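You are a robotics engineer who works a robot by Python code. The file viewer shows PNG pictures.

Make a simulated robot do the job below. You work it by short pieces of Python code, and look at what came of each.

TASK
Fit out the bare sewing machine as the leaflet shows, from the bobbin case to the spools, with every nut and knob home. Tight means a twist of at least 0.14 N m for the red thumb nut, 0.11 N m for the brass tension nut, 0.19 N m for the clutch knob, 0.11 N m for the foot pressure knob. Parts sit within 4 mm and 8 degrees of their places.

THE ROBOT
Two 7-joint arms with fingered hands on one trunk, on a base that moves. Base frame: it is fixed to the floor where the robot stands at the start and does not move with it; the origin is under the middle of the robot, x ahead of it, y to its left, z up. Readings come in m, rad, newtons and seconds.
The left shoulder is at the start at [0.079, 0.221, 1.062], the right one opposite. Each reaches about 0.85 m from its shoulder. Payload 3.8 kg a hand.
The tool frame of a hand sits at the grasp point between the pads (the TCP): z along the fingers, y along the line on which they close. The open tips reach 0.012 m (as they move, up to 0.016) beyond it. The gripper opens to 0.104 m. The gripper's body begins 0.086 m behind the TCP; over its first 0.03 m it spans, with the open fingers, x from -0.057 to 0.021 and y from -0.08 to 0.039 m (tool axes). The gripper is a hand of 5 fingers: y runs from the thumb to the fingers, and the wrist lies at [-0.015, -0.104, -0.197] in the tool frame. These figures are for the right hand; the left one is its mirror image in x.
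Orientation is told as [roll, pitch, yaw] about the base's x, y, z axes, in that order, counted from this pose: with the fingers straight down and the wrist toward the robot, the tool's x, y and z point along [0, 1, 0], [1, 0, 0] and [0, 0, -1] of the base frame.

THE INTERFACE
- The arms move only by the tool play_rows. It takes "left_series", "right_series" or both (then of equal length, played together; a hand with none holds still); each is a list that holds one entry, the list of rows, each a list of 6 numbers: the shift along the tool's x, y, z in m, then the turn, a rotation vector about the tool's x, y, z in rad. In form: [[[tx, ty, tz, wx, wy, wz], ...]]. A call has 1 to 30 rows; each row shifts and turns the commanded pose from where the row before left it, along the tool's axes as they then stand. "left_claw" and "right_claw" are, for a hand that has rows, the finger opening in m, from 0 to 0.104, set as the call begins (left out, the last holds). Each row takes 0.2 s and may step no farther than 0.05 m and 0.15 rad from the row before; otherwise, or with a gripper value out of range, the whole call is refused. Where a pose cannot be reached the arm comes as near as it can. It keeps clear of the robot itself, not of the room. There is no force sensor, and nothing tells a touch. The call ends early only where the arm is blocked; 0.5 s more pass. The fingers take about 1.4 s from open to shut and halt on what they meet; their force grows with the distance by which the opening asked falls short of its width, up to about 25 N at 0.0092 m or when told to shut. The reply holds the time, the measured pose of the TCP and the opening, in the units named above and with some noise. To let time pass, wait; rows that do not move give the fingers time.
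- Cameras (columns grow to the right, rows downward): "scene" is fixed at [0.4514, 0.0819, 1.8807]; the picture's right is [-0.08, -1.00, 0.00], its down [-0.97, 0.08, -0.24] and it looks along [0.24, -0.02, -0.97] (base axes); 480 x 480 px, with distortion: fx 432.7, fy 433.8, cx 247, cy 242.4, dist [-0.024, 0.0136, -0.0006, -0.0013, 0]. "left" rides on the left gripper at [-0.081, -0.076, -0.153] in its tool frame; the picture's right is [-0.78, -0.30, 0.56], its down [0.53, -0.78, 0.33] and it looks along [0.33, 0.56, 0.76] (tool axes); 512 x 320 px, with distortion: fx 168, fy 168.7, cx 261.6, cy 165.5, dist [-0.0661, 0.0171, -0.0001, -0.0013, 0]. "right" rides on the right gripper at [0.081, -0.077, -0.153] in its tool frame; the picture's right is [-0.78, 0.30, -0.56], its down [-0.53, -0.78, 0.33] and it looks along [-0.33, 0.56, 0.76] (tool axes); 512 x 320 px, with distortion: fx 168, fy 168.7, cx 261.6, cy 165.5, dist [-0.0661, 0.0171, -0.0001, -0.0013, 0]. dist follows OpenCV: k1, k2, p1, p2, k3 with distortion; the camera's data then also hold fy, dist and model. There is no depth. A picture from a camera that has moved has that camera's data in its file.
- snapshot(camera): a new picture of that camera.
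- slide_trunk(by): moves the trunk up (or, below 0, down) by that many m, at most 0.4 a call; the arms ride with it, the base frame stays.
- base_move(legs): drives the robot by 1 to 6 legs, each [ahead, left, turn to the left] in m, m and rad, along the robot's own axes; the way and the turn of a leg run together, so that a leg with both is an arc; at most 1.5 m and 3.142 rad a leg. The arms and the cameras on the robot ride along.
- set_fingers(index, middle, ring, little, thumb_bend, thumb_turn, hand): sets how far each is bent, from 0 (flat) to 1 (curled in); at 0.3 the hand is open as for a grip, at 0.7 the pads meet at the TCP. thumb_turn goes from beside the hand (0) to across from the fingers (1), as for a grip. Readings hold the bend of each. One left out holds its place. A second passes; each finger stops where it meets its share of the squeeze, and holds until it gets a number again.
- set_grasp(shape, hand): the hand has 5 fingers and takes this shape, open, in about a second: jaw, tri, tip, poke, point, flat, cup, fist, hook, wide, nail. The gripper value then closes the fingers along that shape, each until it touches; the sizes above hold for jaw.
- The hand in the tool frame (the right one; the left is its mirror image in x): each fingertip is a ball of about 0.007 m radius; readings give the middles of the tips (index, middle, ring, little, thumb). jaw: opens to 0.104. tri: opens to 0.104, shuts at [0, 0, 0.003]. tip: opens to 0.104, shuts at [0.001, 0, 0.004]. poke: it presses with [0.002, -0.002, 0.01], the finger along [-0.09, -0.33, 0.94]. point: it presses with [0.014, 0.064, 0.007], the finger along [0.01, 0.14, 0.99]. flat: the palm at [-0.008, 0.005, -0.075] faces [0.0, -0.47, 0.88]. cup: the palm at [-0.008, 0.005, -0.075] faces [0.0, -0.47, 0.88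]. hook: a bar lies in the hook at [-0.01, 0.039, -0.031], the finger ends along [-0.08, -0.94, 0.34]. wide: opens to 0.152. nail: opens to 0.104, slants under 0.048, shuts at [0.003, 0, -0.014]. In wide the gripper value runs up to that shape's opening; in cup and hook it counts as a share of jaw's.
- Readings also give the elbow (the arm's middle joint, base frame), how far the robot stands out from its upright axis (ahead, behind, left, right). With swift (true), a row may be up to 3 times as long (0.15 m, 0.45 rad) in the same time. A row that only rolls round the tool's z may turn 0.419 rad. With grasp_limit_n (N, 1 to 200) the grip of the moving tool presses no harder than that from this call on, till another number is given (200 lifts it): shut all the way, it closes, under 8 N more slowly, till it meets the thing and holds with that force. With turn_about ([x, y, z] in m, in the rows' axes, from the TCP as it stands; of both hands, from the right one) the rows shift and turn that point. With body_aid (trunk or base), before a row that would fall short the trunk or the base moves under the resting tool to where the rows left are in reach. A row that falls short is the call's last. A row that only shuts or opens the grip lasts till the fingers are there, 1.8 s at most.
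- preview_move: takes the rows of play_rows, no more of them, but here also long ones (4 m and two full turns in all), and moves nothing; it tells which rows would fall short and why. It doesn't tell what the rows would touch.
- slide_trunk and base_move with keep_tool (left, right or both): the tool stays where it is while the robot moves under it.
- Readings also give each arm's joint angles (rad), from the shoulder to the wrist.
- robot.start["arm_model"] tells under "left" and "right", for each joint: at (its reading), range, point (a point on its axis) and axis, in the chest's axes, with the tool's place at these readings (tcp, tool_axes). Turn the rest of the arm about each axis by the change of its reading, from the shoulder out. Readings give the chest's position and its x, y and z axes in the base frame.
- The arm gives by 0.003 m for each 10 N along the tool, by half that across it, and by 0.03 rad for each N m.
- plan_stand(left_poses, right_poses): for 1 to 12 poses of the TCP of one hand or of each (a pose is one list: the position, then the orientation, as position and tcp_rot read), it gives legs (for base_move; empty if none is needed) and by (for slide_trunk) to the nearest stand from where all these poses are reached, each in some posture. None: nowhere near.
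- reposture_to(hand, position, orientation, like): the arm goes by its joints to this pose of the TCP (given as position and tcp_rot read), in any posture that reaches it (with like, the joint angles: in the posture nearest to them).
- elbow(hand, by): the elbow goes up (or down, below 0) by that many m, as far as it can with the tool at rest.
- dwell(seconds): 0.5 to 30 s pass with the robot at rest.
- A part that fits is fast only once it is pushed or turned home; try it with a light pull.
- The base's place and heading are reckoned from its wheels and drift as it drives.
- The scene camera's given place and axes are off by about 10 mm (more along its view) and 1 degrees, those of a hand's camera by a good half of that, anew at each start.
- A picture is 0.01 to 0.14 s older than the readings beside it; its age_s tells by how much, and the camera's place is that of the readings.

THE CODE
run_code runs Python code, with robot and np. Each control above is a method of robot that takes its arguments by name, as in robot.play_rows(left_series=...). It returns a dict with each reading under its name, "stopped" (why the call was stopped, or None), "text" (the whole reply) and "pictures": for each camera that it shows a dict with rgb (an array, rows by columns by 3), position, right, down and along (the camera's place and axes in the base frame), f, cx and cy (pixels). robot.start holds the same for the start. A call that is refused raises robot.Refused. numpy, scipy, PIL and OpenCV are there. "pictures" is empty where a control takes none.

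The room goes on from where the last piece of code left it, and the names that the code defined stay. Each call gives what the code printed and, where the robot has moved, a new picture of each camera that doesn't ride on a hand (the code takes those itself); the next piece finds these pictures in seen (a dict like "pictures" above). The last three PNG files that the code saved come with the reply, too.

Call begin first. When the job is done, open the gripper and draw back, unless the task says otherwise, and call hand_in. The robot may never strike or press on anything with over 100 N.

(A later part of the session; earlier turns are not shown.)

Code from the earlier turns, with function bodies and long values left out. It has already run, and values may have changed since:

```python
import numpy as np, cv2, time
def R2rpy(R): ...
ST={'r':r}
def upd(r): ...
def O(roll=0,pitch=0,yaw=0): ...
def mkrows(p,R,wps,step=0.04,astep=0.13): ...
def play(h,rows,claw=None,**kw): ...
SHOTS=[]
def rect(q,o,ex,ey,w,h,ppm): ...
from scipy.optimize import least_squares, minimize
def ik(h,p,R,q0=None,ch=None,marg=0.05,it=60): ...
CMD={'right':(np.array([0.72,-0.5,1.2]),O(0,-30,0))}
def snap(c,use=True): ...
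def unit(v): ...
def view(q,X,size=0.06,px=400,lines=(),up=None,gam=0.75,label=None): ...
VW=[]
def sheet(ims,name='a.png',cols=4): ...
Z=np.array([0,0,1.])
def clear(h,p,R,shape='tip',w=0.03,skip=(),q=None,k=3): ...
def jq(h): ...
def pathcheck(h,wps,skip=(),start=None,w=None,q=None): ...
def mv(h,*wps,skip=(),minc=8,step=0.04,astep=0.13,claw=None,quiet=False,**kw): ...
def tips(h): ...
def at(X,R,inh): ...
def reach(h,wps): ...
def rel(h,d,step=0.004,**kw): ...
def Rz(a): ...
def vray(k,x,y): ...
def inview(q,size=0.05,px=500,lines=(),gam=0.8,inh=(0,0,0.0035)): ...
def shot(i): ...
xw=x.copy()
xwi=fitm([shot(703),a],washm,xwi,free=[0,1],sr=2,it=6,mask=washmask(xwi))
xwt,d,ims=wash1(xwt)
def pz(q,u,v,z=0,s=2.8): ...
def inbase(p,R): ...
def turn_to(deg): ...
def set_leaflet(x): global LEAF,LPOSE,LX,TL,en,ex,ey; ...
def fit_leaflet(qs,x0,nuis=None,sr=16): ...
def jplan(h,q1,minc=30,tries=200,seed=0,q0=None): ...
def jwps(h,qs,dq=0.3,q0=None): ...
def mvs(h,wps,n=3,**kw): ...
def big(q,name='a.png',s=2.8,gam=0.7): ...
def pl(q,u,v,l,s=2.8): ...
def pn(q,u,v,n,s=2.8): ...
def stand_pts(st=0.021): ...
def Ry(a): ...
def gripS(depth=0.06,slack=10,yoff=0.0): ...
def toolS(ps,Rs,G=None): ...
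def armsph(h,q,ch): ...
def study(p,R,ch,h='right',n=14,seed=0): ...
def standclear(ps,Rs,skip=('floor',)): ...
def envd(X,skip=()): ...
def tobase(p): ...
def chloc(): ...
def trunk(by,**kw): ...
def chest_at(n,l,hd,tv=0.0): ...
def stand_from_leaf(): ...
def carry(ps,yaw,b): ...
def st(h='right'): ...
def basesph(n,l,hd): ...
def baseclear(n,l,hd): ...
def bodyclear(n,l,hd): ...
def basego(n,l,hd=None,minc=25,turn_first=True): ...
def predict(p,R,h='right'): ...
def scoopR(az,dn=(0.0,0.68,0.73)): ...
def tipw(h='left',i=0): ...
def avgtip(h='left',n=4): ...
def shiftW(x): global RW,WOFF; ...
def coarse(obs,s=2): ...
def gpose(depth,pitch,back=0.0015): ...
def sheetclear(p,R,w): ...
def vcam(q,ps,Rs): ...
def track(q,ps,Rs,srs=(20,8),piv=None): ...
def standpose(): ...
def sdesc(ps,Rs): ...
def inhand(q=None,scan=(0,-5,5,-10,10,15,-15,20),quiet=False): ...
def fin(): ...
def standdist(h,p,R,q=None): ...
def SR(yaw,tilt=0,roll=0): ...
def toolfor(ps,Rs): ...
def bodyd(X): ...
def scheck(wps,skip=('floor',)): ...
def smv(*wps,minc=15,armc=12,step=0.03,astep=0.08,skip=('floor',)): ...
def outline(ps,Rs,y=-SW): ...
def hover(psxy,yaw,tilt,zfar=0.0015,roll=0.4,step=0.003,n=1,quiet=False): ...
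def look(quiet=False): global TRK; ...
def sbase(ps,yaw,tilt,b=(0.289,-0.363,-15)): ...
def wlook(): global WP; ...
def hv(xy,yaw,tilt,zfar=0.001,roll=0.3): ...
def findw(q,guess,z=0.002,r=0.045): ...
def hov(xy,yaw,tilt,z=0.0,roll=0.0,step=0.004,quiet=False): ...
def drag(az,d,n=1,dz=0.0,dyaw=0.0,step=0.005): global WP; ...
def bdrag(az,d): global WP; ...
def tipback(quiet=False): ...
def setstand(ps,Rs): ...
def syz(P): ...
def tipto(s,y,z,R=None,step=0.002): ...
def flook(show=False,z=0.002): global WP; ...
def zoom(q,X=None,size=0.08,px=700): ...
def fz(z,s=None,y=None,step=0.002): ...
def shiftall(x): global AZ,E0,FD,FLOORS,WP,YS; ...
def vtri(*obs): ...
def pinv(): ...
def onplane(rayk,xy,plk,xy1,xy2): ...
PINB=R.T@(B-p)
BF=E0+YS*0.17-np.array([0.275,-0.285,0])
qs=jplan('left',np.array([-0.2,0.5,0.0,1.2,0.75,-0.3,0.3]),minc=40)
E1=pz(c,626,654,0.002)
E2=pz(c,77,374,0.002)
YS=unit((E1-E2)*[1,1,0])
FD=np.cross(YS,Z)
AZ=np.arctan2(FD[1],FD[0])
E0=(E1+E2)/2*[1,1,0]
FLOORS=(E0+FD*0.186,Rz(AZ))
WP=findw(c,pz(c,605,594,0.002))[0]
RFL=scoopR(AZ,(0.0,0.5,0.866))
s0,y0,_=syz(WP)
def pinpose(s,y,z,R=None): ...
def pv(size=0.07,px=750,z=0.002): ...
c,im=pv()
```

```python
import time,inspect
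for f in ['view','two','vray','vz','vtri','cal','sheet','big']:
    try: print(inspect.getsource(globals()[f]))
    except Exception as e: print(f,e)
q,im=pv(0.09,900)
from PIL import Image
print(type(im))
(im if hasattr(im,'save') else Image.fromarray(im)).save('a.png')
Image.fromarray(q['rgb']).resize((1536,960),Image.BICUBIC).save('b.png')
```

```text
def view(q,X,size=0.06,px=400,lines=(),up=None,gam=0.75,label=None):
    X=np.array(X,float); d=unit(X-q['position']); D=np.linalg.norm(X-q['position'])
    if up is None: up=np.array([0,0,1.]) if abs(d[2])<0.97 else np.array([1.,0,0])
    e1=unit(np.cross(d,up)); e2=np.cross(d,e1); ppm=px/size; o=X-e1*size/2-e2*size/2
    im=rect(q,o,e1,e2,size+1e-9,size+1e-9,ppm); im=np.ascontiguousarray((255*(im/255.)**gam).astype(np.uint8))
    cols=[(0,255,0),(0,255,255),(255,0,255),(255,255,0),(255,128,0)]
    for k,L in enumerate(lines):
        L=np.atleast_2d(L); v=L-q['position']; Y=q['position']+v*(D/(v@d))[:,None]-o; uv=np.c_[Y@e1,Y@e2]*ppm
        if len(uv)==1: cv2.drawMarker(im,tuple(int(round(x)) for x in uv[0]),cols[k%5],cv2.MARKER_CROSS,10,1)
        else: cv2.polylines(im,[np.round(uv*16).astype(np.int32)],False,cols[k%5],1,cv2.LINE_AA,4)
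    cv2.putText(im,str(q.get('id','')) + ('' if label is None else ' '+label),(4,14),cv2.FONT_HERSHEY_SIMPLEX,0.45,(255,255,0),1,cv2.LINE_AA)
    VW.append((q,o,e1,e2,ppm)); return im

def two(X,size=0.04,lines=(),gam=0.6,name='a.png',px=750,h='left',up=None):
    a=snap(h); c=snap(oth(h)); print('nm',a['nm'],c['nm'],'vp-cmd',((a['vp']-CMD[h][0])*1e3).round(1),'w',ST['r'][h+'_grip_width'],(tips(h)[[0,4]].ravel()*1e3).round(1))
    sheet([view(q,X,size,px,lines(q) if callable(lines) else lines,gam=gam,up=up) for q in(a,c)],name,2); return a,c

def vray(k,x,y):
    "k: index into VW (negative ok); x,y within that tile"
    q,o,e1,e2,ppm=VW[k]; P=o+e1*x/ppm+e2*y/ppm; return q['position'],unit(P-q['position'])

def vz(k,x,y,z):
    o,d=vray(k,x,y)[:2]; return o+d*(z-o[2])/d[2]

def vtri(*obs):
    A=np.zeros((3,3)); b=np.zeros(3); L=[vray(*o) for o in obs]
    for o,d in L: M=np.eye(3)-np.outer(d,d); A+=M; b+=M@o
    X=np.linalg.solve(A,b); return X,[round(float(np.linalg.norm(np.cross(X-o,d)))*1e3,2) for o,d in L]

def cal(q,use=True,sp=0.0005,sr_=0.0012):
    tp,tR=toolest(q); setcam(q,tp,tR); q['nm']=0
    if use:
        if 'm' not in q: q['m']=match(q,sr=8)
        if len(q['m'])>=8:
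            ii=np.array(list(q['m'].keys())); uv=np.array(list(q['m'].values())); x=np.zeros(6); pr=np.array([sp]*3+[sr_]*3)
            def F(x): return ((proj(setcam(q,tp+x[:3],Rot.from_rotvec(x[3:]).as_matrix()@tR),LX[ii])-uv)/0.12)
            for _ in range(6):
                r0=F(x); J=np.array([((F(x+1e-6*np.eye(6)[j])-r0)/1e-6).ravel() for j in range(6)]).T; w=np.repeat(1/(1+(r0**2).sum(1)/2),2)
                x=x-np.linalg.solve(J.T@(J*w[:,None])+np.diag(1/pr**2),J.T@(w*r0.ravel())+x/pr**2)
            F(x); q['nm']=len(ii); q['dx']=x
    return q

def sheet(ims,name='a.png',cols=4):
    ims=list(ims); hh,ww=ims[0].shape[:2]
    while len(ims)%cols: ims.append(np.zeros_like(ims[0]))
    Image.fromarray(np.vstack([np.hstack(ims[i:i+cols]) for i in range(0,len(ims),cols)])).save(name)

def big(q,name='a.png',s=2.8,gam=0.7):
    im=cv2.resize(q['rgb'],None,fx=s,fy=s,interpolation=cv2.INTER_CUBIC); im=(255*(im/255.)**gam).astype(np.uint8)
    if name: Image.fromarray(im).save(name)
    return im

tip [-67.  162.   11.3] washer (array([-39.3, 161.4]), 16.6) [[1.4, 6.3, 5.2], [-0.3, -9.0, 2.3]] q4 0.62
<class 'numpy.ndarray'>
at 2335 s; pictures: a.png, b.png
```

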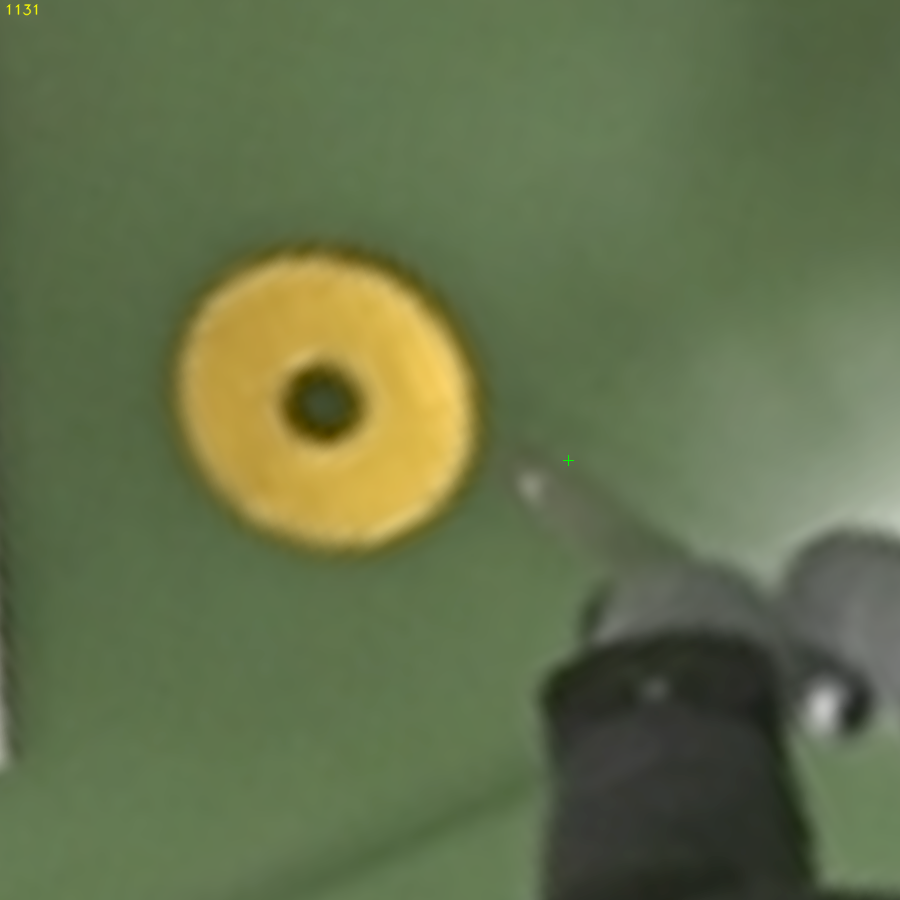

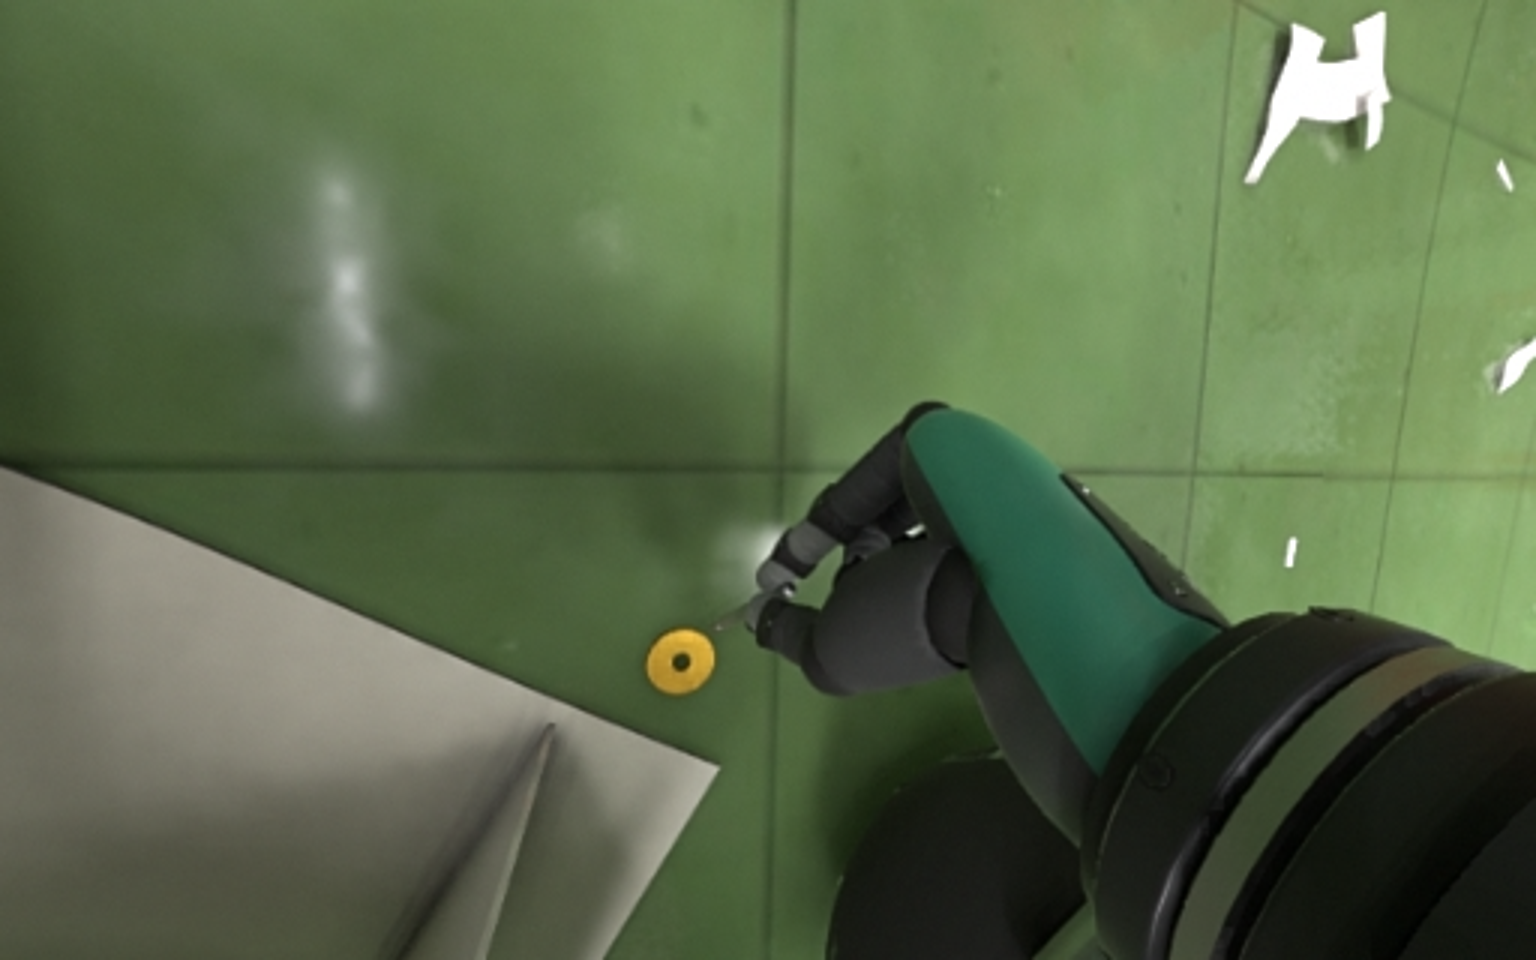

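```python
p,R=pinpose(-0.048,0.162,0.014); rel('right',p-CMD['right'][0],step=0.006)
q,im=pv(0.06,900); Image.fromarray(im).save('a.png')
```

```text
tip [-48.  162.   12.8] washer (array([-38.6, 161.2]), 16.8) [[1.0, 5.6, 4.9], [0.2, -9.6, 2.7]] q4 0.68
at 2336 s; pictures: scene, a.png
```

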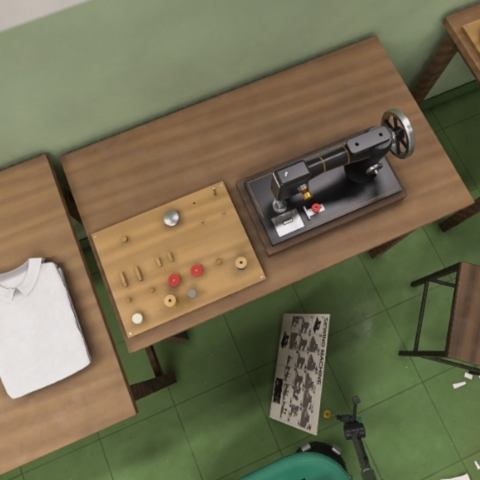

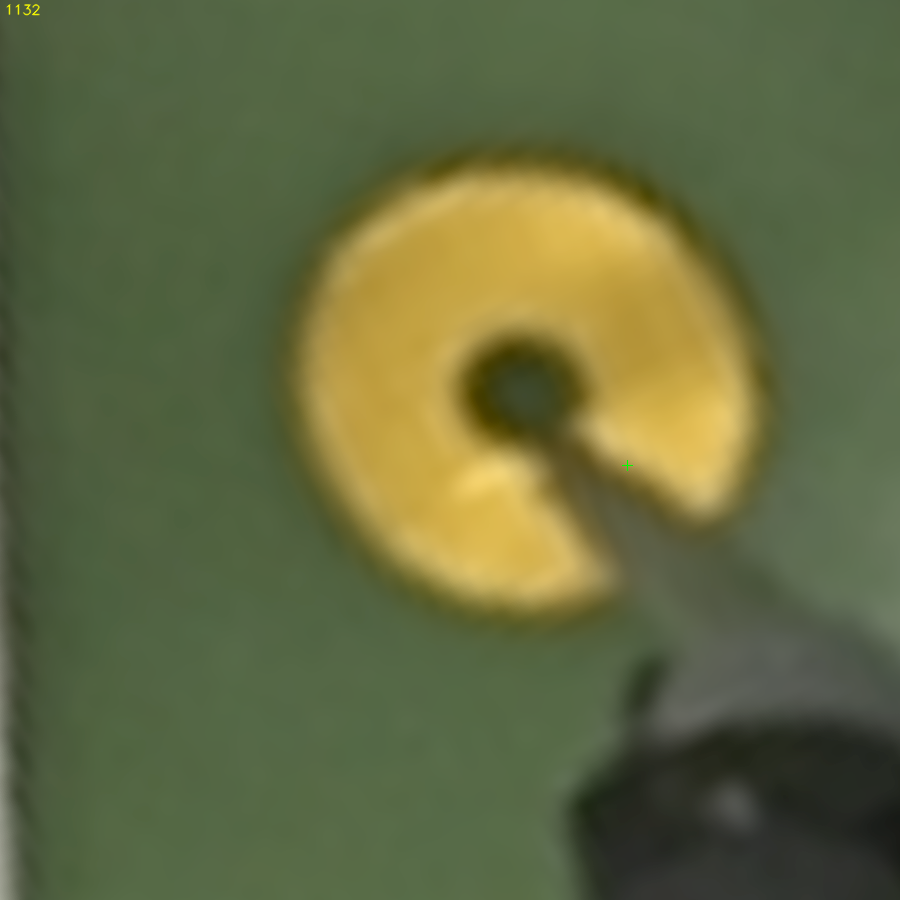

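```python
rel('right',FD*0.008-YS*0.008+Z*0.001,step=0.004)
ims=[];qs=[]
for i in range(2):
    q=snap('right',False); qs.append(q); tip=q['vp']+q['vR']@PINB
    ims.append(view(q,tip,0.04,750,[tip],up=-YS,gam=0.8)); print(syz(tip)*1e3,tips('right')[[0,4]]*1e3)
    upd(robot.dwell(seconds=0.5))
sheet(ims,'a.png',2)
try: print(xw)
except Exception as e: print(e)
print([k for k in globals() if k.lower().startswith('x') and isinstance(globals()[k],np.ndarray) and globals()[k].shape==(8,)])
```

```text
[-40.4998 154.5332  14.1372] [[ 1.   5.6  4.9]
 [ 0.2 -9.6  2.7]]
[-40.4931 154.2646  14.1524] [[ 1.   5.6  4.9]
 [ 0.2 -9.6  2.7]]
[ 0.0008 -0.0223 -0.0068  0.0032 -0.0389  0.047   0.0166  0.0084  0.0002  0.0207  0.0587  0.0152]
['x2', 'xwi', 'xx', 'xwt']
at 2338 s; pictures: scene, a.png
```

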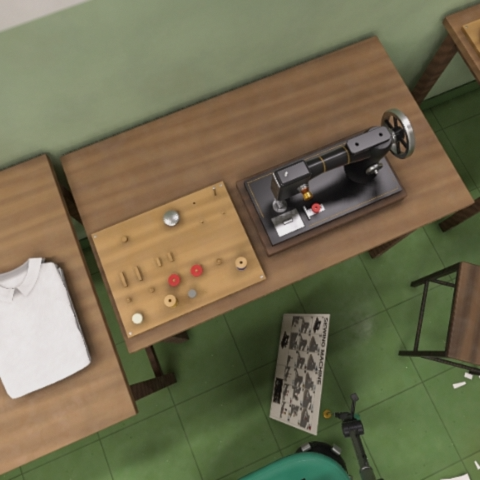

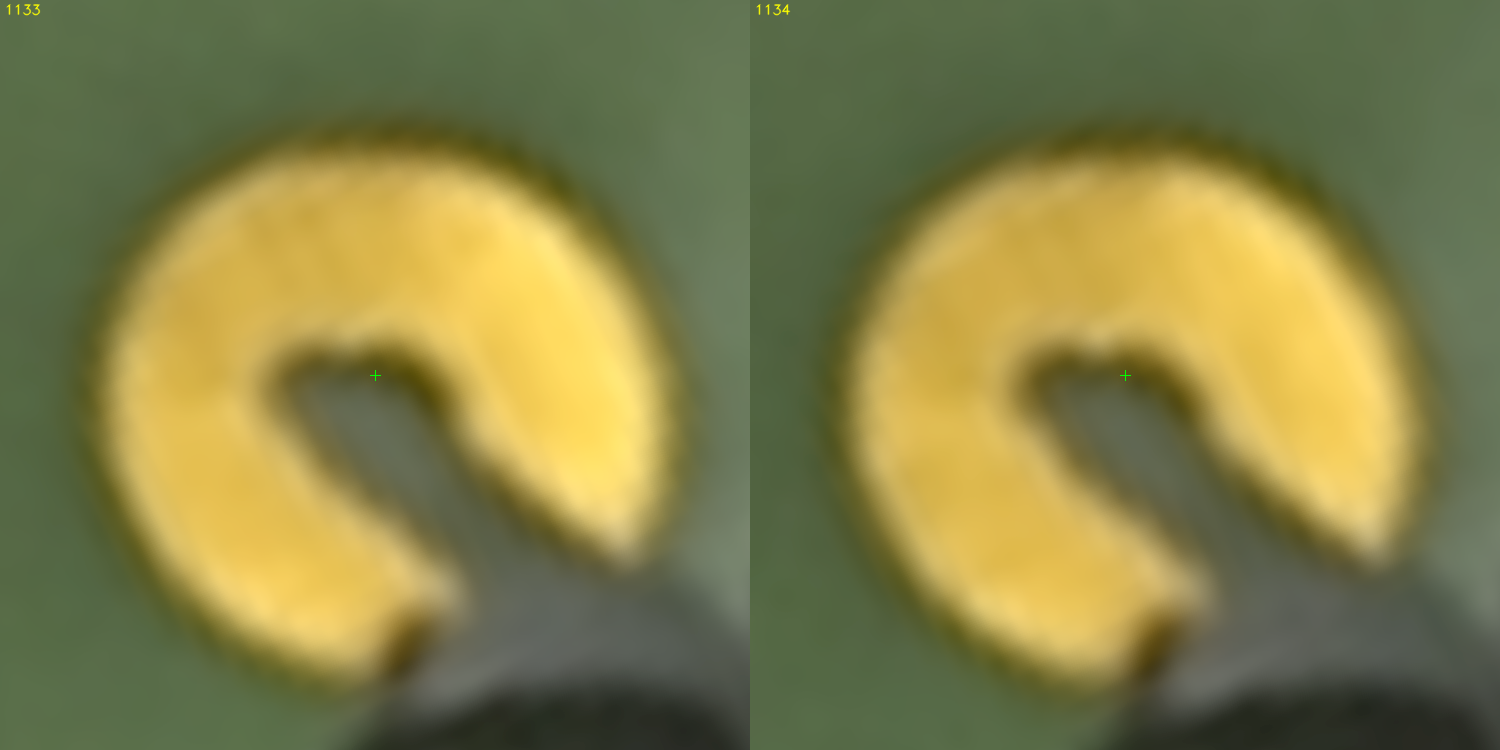

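```python
print(xwi,xwt)
rel('right',FD*0.003+YS*0.011,step=0.004)
q=snap('right',False); tip=q['vp']+q['vR']@PINB; print(syz(tip)*1e3,tips('right')[[0,4]]*1e3)
T=tips('right'); mid=(T[0]+T[4])/2
a=view(q,tip,0.04,750,[tip],up=-YS,gam=0.8); b=view(q,q['vp']+q['vR']@mid,0.05,750,[q['vp']+q['vR']@T[0],q['vp']+q['vR']@T[4]],up=-YS,gam=0.6)
sheet([a,b],'a.png',2)
```

```text
[ 0.0005 -0.0002  0.0038  0.      0.      0.0161  0.0035  0.0045] [ 0.0028 -0.0016  0.0011 -0.5912  0.2426  0.0163  0.003   0.0046]
[-36.623  165.4422  13.4436] [[ 1.   5.6  4.9]
 [ 0.2 -9.6  2.7]]
at 2339 s; pictures: scene, a.png
```

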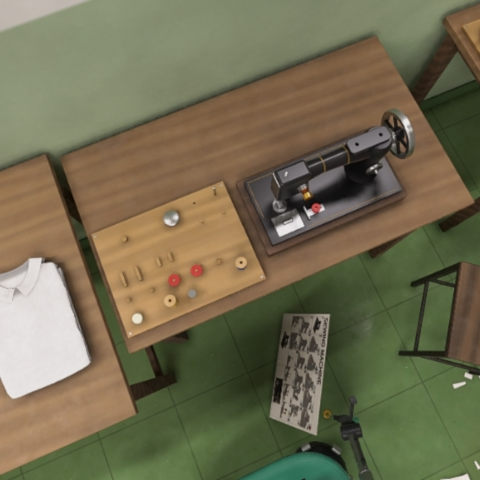

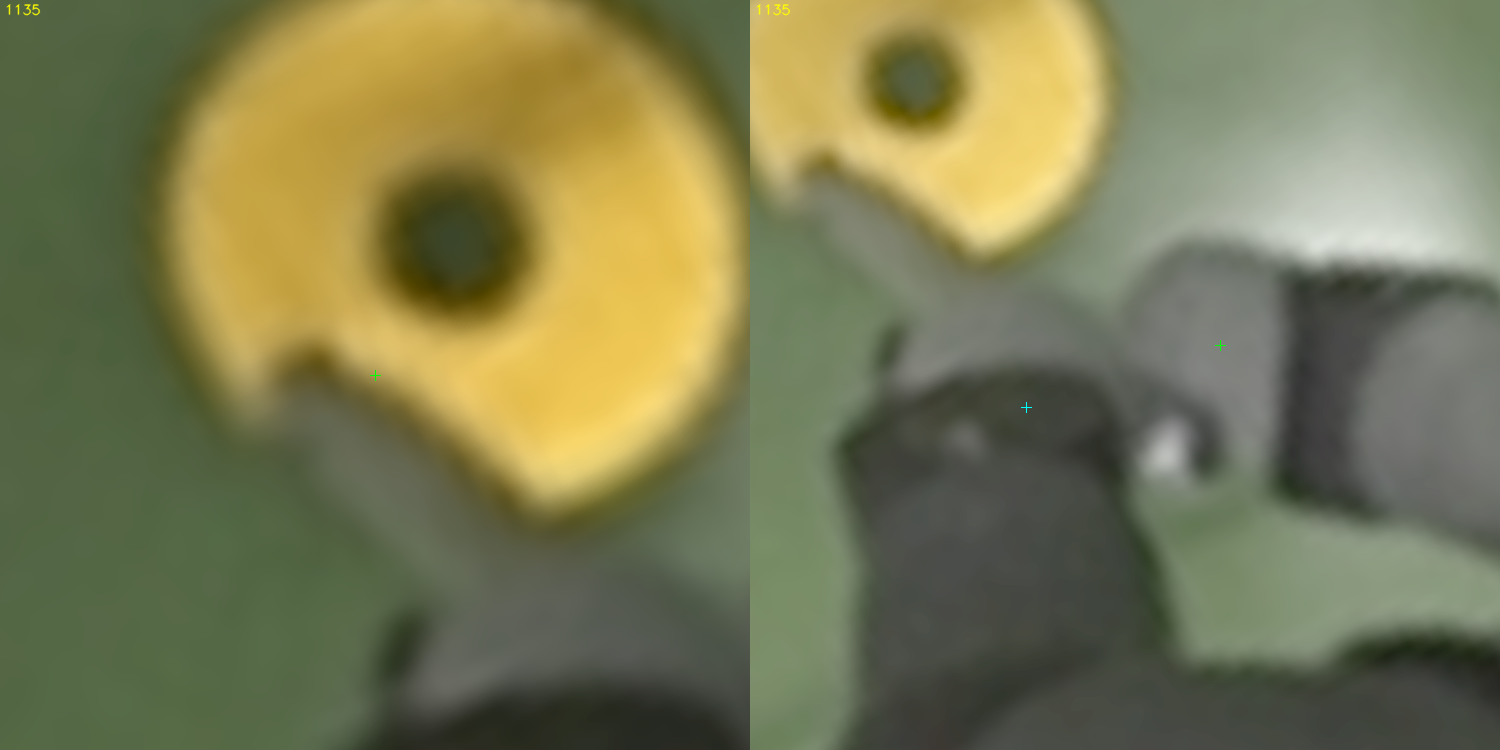

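```python
o,d1=vray(-2,305,385); o,d2=vray(-1,425,445)
M=q['vp']+q['vR']@mid
def F(x):
    A=o+d1*x[0]; B=o+d2*x[1]; u=unit(A-B); return np.r_[(np.linalg.norm(A-B)-0.0555)*10,np.cross(M-B,u)]
s=least_squares(F,[0.23,0.18],x_scale=0.001); A=o+d1*s.x[0]; B=o+d2*s.x[1]
print(s.fun*1e3,q['vR'].T@(A-q['vp'])*1e3,q['vR'].T@(B-q['vp'])*1e3,syz(A)*1e3)
print(np.degrees(np.arccos(-unit(A-B)[2])))
print(q['position'],syz(q['position']))
```

```text
[-0.      1.5623  0.2084  0.7116] [-0.9736 -7.3692 50.3888] [-0.5972 -2.4153 -4.8884] [-34.0591 163.9185  19.5   ]
34.96281125168998
[ 0.1395 -0.3415  0.2344] [-0.0784  0.08    0.2344]
at 2339 s; pictures: none, as the robot has not moved
```

```python
dt=q['vR'].T@d1; c0=q['vR'].T@(o-q['vp']); PINB=c0+dt*(0.053-c0[2])/dt[2]; print(PINB*1e3)
def pinto(s,y,z,step=0.004,fix=True):
    "move the modelled tip to s,y,z (uses the last seen command offset)"
    p,R=pinpose(s,y,z); rel('right',p-POFF-CMD['right'][0],step=step)
def pv(size=0.07,px=750,z=0.002,pr=True):
    global POFF,WS
    q=snap('right',False); tip=q['vp']+q['vR']@PINB; f=findw(q,WP,z); POFF=tip-(CMD['right'][0]+CMD['right'][1]@PINB); WS=None if f is None else syz(f[0])
    if pr: print('tip',(syz(tip)*1e3).round(1),'washer',None if f is None else ((WS[:2]*1e3).round(1),round(f[1]*1e3,1)),(tips('right')[[0,4]]*1e3).round(1).tolist(),'off',(POFF*1e3).round(1))
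    return q,view(q,tip+FD*0.012,size,px,[tip],up=-YS,gam=0.8)
q,im=pv(); pinto(-0.062,0.1615,0.012); q,im=pv(); ims=[]; s0=WS[0]
for z in (0.007,0.006,0.005,0.004):
    pinto(s0-0.0165-0.007,0.1615,z,0.003); q,im=pv(pr=False); pinto(s0-0.0165+0.003,0.1615,z,0.003); q,im=pv(0.06,500); ims.append(im)
    if WS[0]-s0>0.0012: break
sheet(ims,'a.png',2)
```

```text
[-2.0275 -6.5042 53.    ]
tip [-33.5 165.   16.8] washer (array([-39.1, 161.1]), 16.7) [[1.0, 5.6, 4.9], [0.2, -9.6, 2.7]] off [-0.1  0.5 -1.6]
tip [-62.1 161.3  12.9] washer (array([-39. , 161.1]), 16.6) [[1.0, 5.6, 4.9], [0.2, -9.6, 2.7]] off [-0.   0.4 -0.6]
tip [-52.6 161.3   7.2] washer (array([-38.3, 161.7]), 16.8) [[1.0, 5.6, 4.9], [0.2, -9.6, 2.7]] off [-0.1  1.  -1. ]
tip [-54.6 161.9   5.8] washer (array([-39.5, 161.7]), 16.8) [[1.0, 5.6, 4.9], [0.2, -9.6, 2.7]] off [-0.2  0.3 -2. ]
tip [-52.1 161.1   5.8] washer (array([-36.5, 162.6]), 17.0) [[1.0, 5.6, 4.9], [0.2, -9.6, 2.7]] off [-0.   1.2 -0.4]
at 2348 s; pictures: scene, a.png
```

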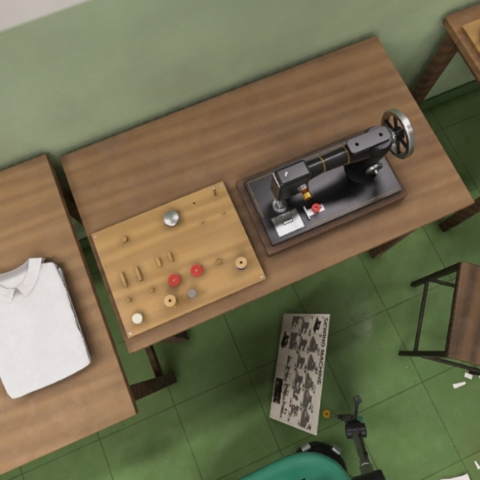

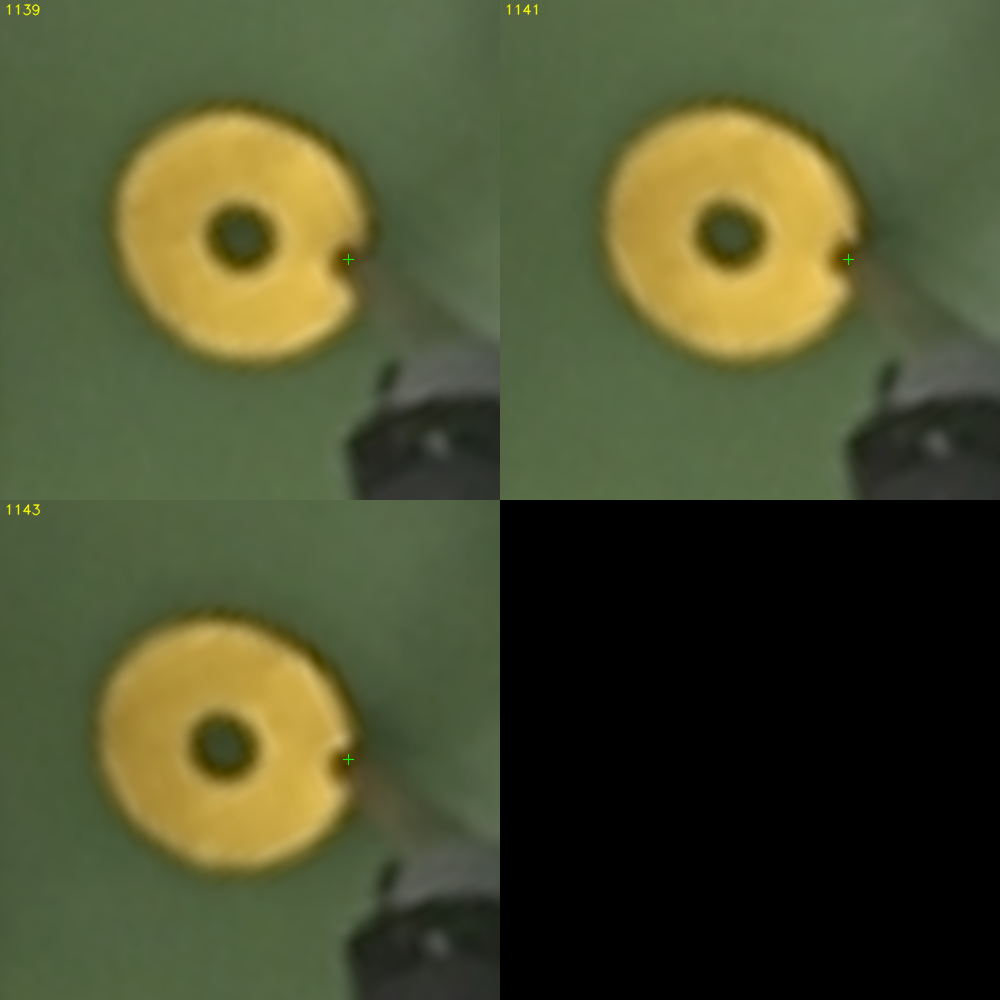

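```python
def pedge(q):
    im=rect(q,E0+FD*(-0.012)+YS*0.185+Z*0.003,FD,YS,0.024,0.015,4000).astype(float); f=(im[...,0]-im[...,1]+im[...,2]*0.7).mean(0); g=np.convolve(f,np.r_[np.ones(5),-np.ones(5)],'same'); g[:8]=g[-8:]=0; i=g.argmax(); s=-0.012+(i-0.5)/4000
    im=rect(q,E0+FD*(0.008)+YS*0.198+Z*0.003,YS,FD,0.024,0.02,4000).astype(float); f=(im[...,0]-im[...,1]+im[...,2]*0.7).mean(0); g=-np.convolve(f,np.r_[np.ones(5),-np.ones(5)],'same'); g[:8]=g[-8:]=0; i=g.argmax(); y=0.198+(i-0.5)/4000
    return np.array([s,y-0.21,0])
PO=[]
def pv(size=0.07,px=750,z=0.002,pr=True):
    global POFF,WS,TS_
    q=snap('right',False); tip=q['vp']+q['vR']@PINB; f=findw(q,WP,z); e=pedge(q); PO.append(tip-(CMD['right'][0]+CMD['right'][1]@PINB)-FD*e[0]-YS*e[1]); POFF=np.mean(PO[-8:],0); WS=None if f is None else syz(f[0])-e; TS_=syz(tip)-e
    if pr: print('tip',(TS_*1e3).round(1),'cmd z %.1f'%((CMD['right'][0]+CMD['right'][1]@PINB+POFF)[2]*1e3),'washer',None if f is None else ((WS[:2]*1e3).round(1),round(f[1]*1e3,1)),'edge',(e[:2]*1e3).round(1),(tips('right')[[0,4]]*1e3).round(1).tolist())
    return q,view(q,tip+FD*0.012,size,px,[tip],up=-YS,gam=0.8)
for i in (1136,1137,1138,1139,1140,1141,1142,1143):
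    q=shot(i); e=pedge(q); f=findw(q,WP); print(i,(e*1e3).round(1),((syz(f[0])-e)*1e3).round(1),((syz(q['vp']+q['vR']@PINB)-e)*1e3).round(1))
for i in range(4): q,im=pv()
```

```text
1136 [ 0.1 -1.1  0. ] [-39.2 162.2   2. ] [-33.6 166.1  16.8]
1137 [ 0.1 -1.4  0. ] [-39.2 162.5   2. ] [-62.2 162.7  12.9]
1138 [ 0.4 -1.1  0. ] [-37.6 163.2   2. ] [-62.4 163.2   6.5]
1139 [ 0.9 -0.9  0. ] [-39.2 162.5   2. ] [-53.5 162.2   7.2]
1140 [ 0.6 -1.4  0. ] [-38.8 162.5   2. ] [-61.7 162.3   5.2]
1141 [-0.4 -1.1  0. ] [-39.1 162.9   2. ] [-54.2 163.    5.8]
1142 [ 0.4 -1.4  0. ] [-38.9 162.6   2. ] [-62.5 163.6   5.9]
1143 [ 0.6 -0.1  0. ] [-37.1 162.7   2. ] [-52.7 161.2   5.8]
tip [-52.7 161.2   5.8] cmd z 5.8 washer (array([-36.8, 162.5]), 16.8) edge [ 0.6 -0.1] [[1.0, 5.6, 4.9], [0.2, -9.6, 2.7]]
tip [-52.7 161.2   5.8] cmd z 5.8 washer (array([-36.6, 162.4]), 16.8) edge [ 0.6 -0.1] [[1.0, 5.6, 4.9], [0.2, -9.6, 2.7]]
tip [-52.7 161.2   5.8] cmd z 5.8 washer (array([-37. , 162.7]), 17.1) edge [ 0.6 -0.1] [[1.0, 5.6, 4.9], [0.2, -9.6, 2.7]]
tip [-52.7 161.2   5.8] cmd z 5.8 washer (array([-36.8, 162.6]), 16.8) edge [ 0.6 -0.1] [[1.0, 5.6, 4.9], [0.2, -9.6, 2.7]]
at 2348 s; pictures: none, as the robot has not moved
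```

```python
zs=[]
for i in range(8):
    upd(robot.dwell(seconds=0.5)); q,im=pv(); zs.append(TS_)
print(np.mean(zs,0)*1e3,np.std(zs,0)*1e3, syz(CMD['right'][0]+CMD['right'][1]@PINB)*1e3)
for lean in (30,24,20,16,12):
    R=scoopR(AZ,(0,np.sin(np.radians(lean)),np.cos(np.radians(lean))))
    for s in (-0.034,-0.02,0.0):
        p,R=pinpose(s,0.162,0.004,R); qq=ik('right',p,R,jq('right')) if False else None
        print(lean,s,pathcheck('right',[(p,R)],('floor',))[0])
```

```text
tip [-52.7 161.4   5.8] cmd z 5.8 washer (array([-36.5, 162.3]), 16.7) edge [ 0.6 -0.1] [[1.0, 5.6, 4.9], [0.2, -9.6, 2.7]]
tip [-52.7 161.6   5.7] cmd z 5.8 washer (array([-36.7, 162.8]), 17.1) edge [ 0.6 -0.4] [[1.0, 5.6, 4.9], [0.2, -9.6, 2.7]]
tip [-52.6 161.4   5.7] cmd z 5.8 washer (array([-36.6, 162.3]), 16.9) edge [ 0.6 -0.1] [[2.8, 5.6, 4.1], [0.1, -10.2, 1.8]]
tip [-52.6 161.3   5.7] cmd z 5.8 washer (array([-36.5, 162.3]), 16.8) edge [ 0.6 -0.1] [[2.8, 5.6, 4.1], [0.1, -10.2, 1.8]]
tip [-52.7 161.4   5.7] cmd z 5.8 washer (array([-36.1, 162.1]), 16.8) edge [ 0.6 -0.1] [[2.8, 5.6, 4.1], [0.1, -10.2, 1.8]]
tip [-52.7 161.4   5.7] cmd z 5.8 washer (array([-36.4, 162.4]), 16.9) edge [ 0.6 -0.1] [[2.8, 5.6, 4.1], [0.1, -10.2, 1.8]]
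tip [-52.7 161.4   5.7] cmd z 5.8 washer (array([-36.5, 162.3]), 16.7) edge [ 0.6 -0.1] [[2.8, 5.6, 4.1], [0.1, -10.2, 1.8]]
tip [-52.7 161.4   5.7] cmd z 5.8 washer (array([-36.5, 162.2]), 16.7) edge [ 0.6 -0.1] [[2.8, 5.6, 4.1], [0.1, -10.2, 1.8]]
[-52.6478 161.3863   5.7527] [0.0163 0.0848 0.0109] [-53.0814 160.4354   6.1749]
30 -0.034 (60.5, 'sheet', 'wrist')
30 -0.02 (46.6, 'sheet', 'wrist')
30 0.0 (26.8, 'sheet', 'wrist')
24 -0.034 (33.2, 'sheet', 'wrist')
24 -0.02 (19.4, 'sheet', 'wrist')
24 0.0 (0.0, 'sheet', 'wrist')
20 -0.034 (14.9, 'sheet', 'wrist')
20 -0.02 (1.3, 'sheet', 'wrist')
20 0.0 (-17.3, 'sheet', 'wrist')
16 -0.034 (-3.5, 'sheet', 'wrist')
16 -0.02 (-16.6, 'sheet', 'wrist')
16 0.0 (-32.5, 'sheet', 'wrist')
12 -0.034 (-21.8, 'sheet', 'wrist')
12 -0.02 (-33.5, 'sheet', 'wrist')
12 0.0 (-44.4, 'sheet', 'wrist')
at 2352 s; pictures: scene
```

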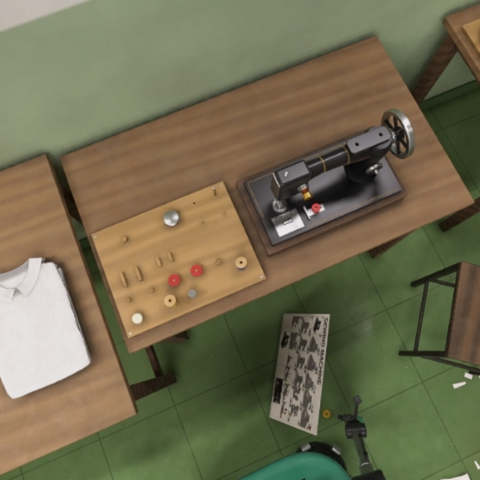

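```python
q,im=pv(0.06,750); T=tips('right'); mid=(T[0]+T[4])/2
b=view(q,q['vp']+q['vR']@mid,0.05,750,[q['vp']+q['vR']@T[0],q['vp']+q['vR']@T[4]],up=-YS,gam=0.6); sheet([im,b],'a.png',2)
print(ST['r']['text'][:1800])
```

```text
tip [-52.7 161.4   5.7] cmd z 5.7 washer (array([-36.5, 162.3]), 16.8) edge [ 0.6 -0.1] [[2.8, 5.6, 4.1], [0.1, -10.2, 1.8]]
time_s: 2351.9
left_position: [0.0116, 0.491, 0.2247]
left_tcp_rot: [-0.224, 0.172, 0.826]
left_grip_width: 0.0046
left_shape: tip
left_bend: [0.68, 0.93, 0.95, 0.96, 0.69, 1.0]
left_fingertips: [[-0.0012, 0.0092, 0.004], [0.0084, -0.0038, -0.047], [0.0259, -0.0073, -0.0551], [0.0358, -0.0081, -0.0626], [-0.0002, -0.01, 0.0026]]
left_joint angles: [-0.267, 0.639, 0.035, 1.517, 0.506, -0.234, 0.73]
left_elbow: [-0.2647, 0.3872, 0.684]
right_position: [0.1576, -0.2746, 0.0477]
right_tcp_rot: [-0.002, 0.521, -1.872]
right_grip_width: 0.0024
right_shape: tip
right_bend: [0.69, 0.97, 0.99, 1.0, 0.67, 1.0]
right_fingertips: [[0.0028, 0.0056, 0.0041], [-0.0095, -0.0031, -0.0535], [-0.0246, -0.0056, -0.06], [-0.0362, -0.0069, -0.0672], [0.0001, -0.0102, 0.0018]]
right_joint angles: [0.382, 0.194, 0.124, 0.483, 0.243, -0.421, 1.824]
right_elbow: [0.0474, -0.2292, 0.5824]
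trunk travel left (down, up): [0.0, 0.456]
robot x, y, heading: [-0.1616, 0.0046, 0.277]
stands out: [0.368, 0.383, 0.506, 0.431]
chest position: [-0.0466, 0.0369, 0.8894]
chest axes: [[0.8255, 0.2347, -0.5133], [-0.2734, 0.9619, 0.0], [0.4937, 0.1404, 0.8582]]
at 2352 s; pictures: a.png
```

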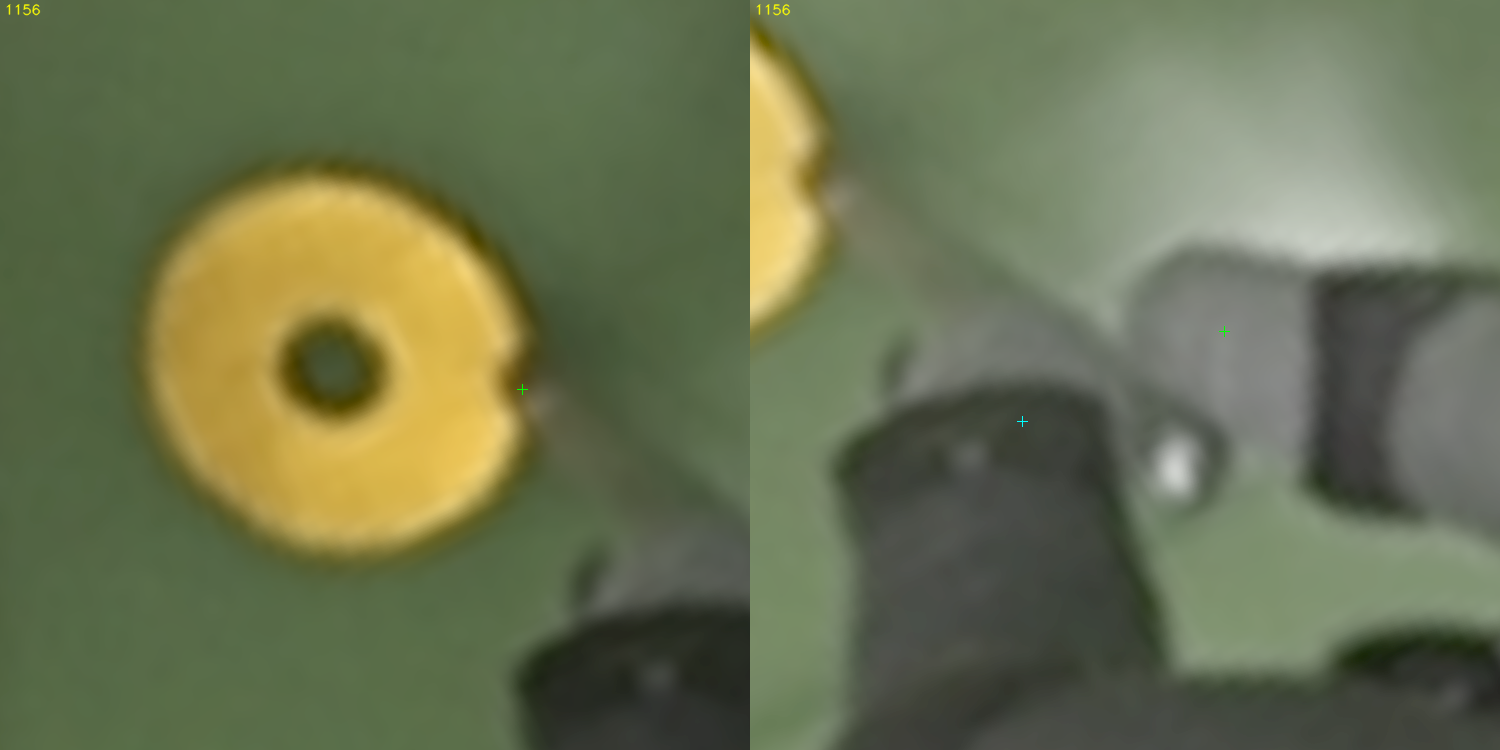

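```python
p,R=CMD['right']; k=(0.0034-(p+R@c0)[2])/(R@dt)[2]; PINB=c0+dt*k; print(PINB*1e3)
POFF=np.zeros(3)
def ctip(): return syz(CMD['right'][0]+CMD['right'][1]@PINB)
def LR(lean): return scoopR(AZ,(0,np.sin(np.radians(lean)),np.cos(np.radians(lean))))
def pinto(s,y,z,step=0.003,lean=None):
    R=CMD['right'][1] if lean is None else LR(lean); p,R=pinpose(s,y,z,R); p0,R0_=CMD['right']
    r=play('right',mkrows(p0,R0_,[(p,R)],step,0.03)); CMD['right']=(p,R); return r
def pv(size=0.07,px=750,z=0.002,pr=True,ahead=0.012):
    global WS,TS_
    q=snap('right',False); tip=q['vp']+q['vR']@PINB; f=findw(q,WP,z); e=pedge(q); WS=None if f is None else syz(f[0])-e; TS_=syz(tip)-e
    if pr: print(q['id'],'tip',(TS_*1e3).round(1),'cmd',(ctip()*1e3).round(1),'washer',None if f is None else ((WS[:2]*1e3).round(1),round(f[1]*1e3,1)),'edge',(e[:2]*1e3).round(1))
    return q,view(q,tip+FD*ahead,size,px,[tip],up=-YS,gam=0.8)
print(ctip()*1e3)
pinto(-0.060,0.1615,0.007); pinto(-0.060,0.1615,0.007,lean=22); ims=[pv(0.06,500)[1]]
pinto(-0.059,0.1615,0.0018,0.002); ims.append(pv(0.06,500)[1])
for s in (-0.053,-0.049,-0.045,-0.041):
    pinto(s,0.1615,0.0018,0.002); ims.append(pv(0.06,500)[1])
    if np.isfinite(WS[0]) and WS[0]-TS_[0]<0.0155: break
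sheet(ims,'a.png',3)
```

```text
[-3.1131 -5.6131 55.6897]
[-52.5081 161.521    3.4   ]
1157 tip [-59.3 163.4   6.3] cmd [-60.  161.5   7. ] washer (array([-36.2, 162.6]), 16.8) edge [-0.1 -1.6]
1158 tip [-58.1 164.3   0.5] cmd [-59.  161.5   1.8] washer (array([-36.5, 162.7]), 16.9) edge [-0.6 -1.6]
1159 tip [-52.2 163.5   1.5] cmd [-53.  161.5   1.8] washer (array([-35.9, 162.9]), 14.3) edge [ 0.6 -1.1]
1160 tip [-49.6 164.6   1.3] cmd [-49.  161.5   1.8] washer (array([-36.1, 163.2]), 16.9) edge [ 0.1 -1.6]
at 2357 s; pictures: scene, a.png
```

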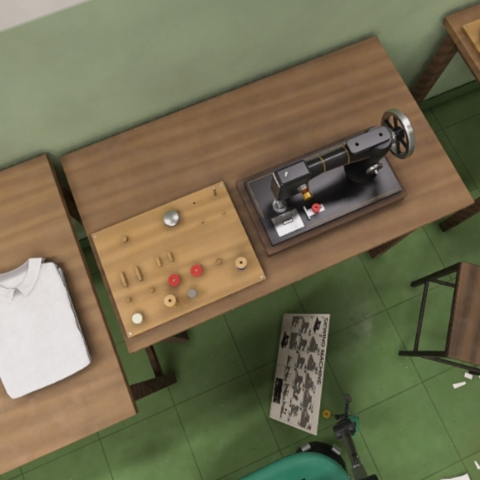

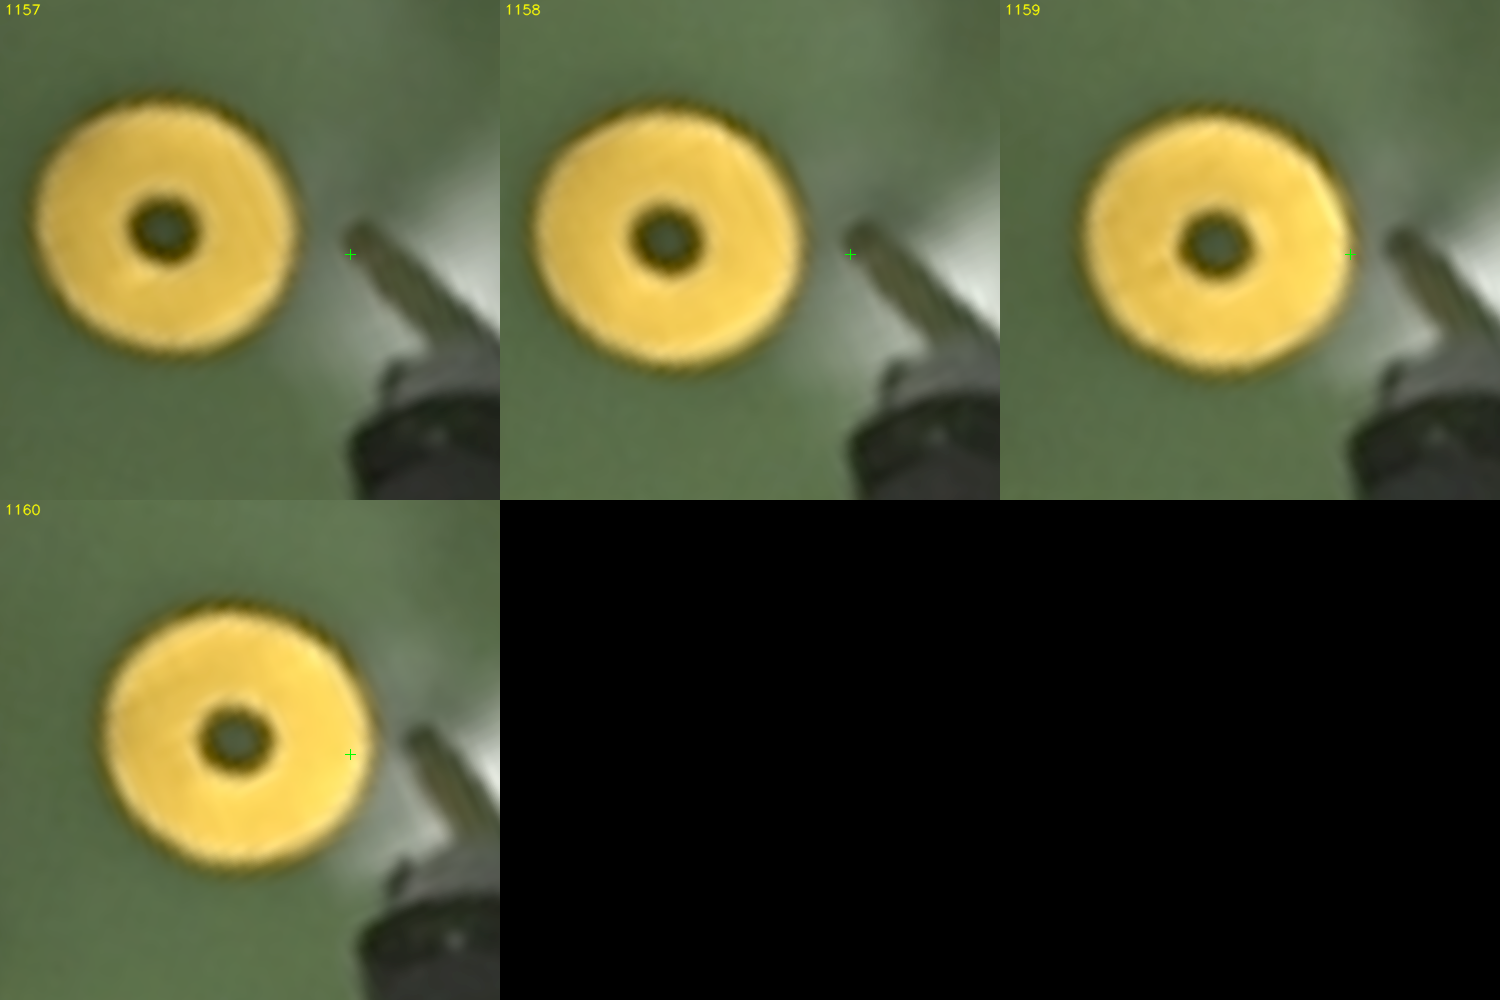

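```python
print(tips('right')[[0,4]]*1e3)
ims=[]
for z in (0.0028,0.0038,0.005,0.009):
    pinto(-0.050,0.1615,z,0.002); ims.append(pv(0.06,500)[1]); print(tips('right')[[0,4]].ravel()*1e3)
q=shot(len(SHOTS)-1) if False else pv(pr=False)[0]; T=tips('right'); mid=(T[0]+T[4])/2
ims.append(view(q,q['vp']+q['vR']@mid,0.05,500,[q['vp']+q['vR']@T[0],q['vp']+q['vR']@T[4]],up=-YS,gam=0.6))
sheet(ims,'a.png',3)
```

```text
[[ 1.7  5.1  3.8]
 [ 0.7 -9.8  2.8]]
1161 tip [-49.  164.3   1.5] cmd [-50.  161.5   2.8] washer (array([-36. , 162.8]), 16.8) edge [-0.1 -0.9]
[ 2.   1.1  3.3 -0.4 -8.4  3. ]
1162 tip [-49.5 163.2   2.9] cmd [-50.  161.5   3.8] washer (array([-36.2, 162.8]), 16.8) edge [-0.4 -1.6]
[ 2.   1.1  3.3 -0.4 -8.4  3. ]
1163 tip [-49.6 163.6   3.9] cmd [-50.  161.5   5. ] washer (array([-35.9, 162.5]), 14.2) edge [-0.1 -1.4]
[ 2.   1.1  3.3 -0.4 -8.4  3. ]
1164 tip [-48.6 163.6   7.6] cmd [-50.  161.5   9. ] washer (array([-35.9, 162.7]), 16.8) edge [ 1.9 -1.9]
[ 2.   1.1  3.3 -0.4 -8.4  3. ]
at 2361 s; pictures: scene, a.png
```

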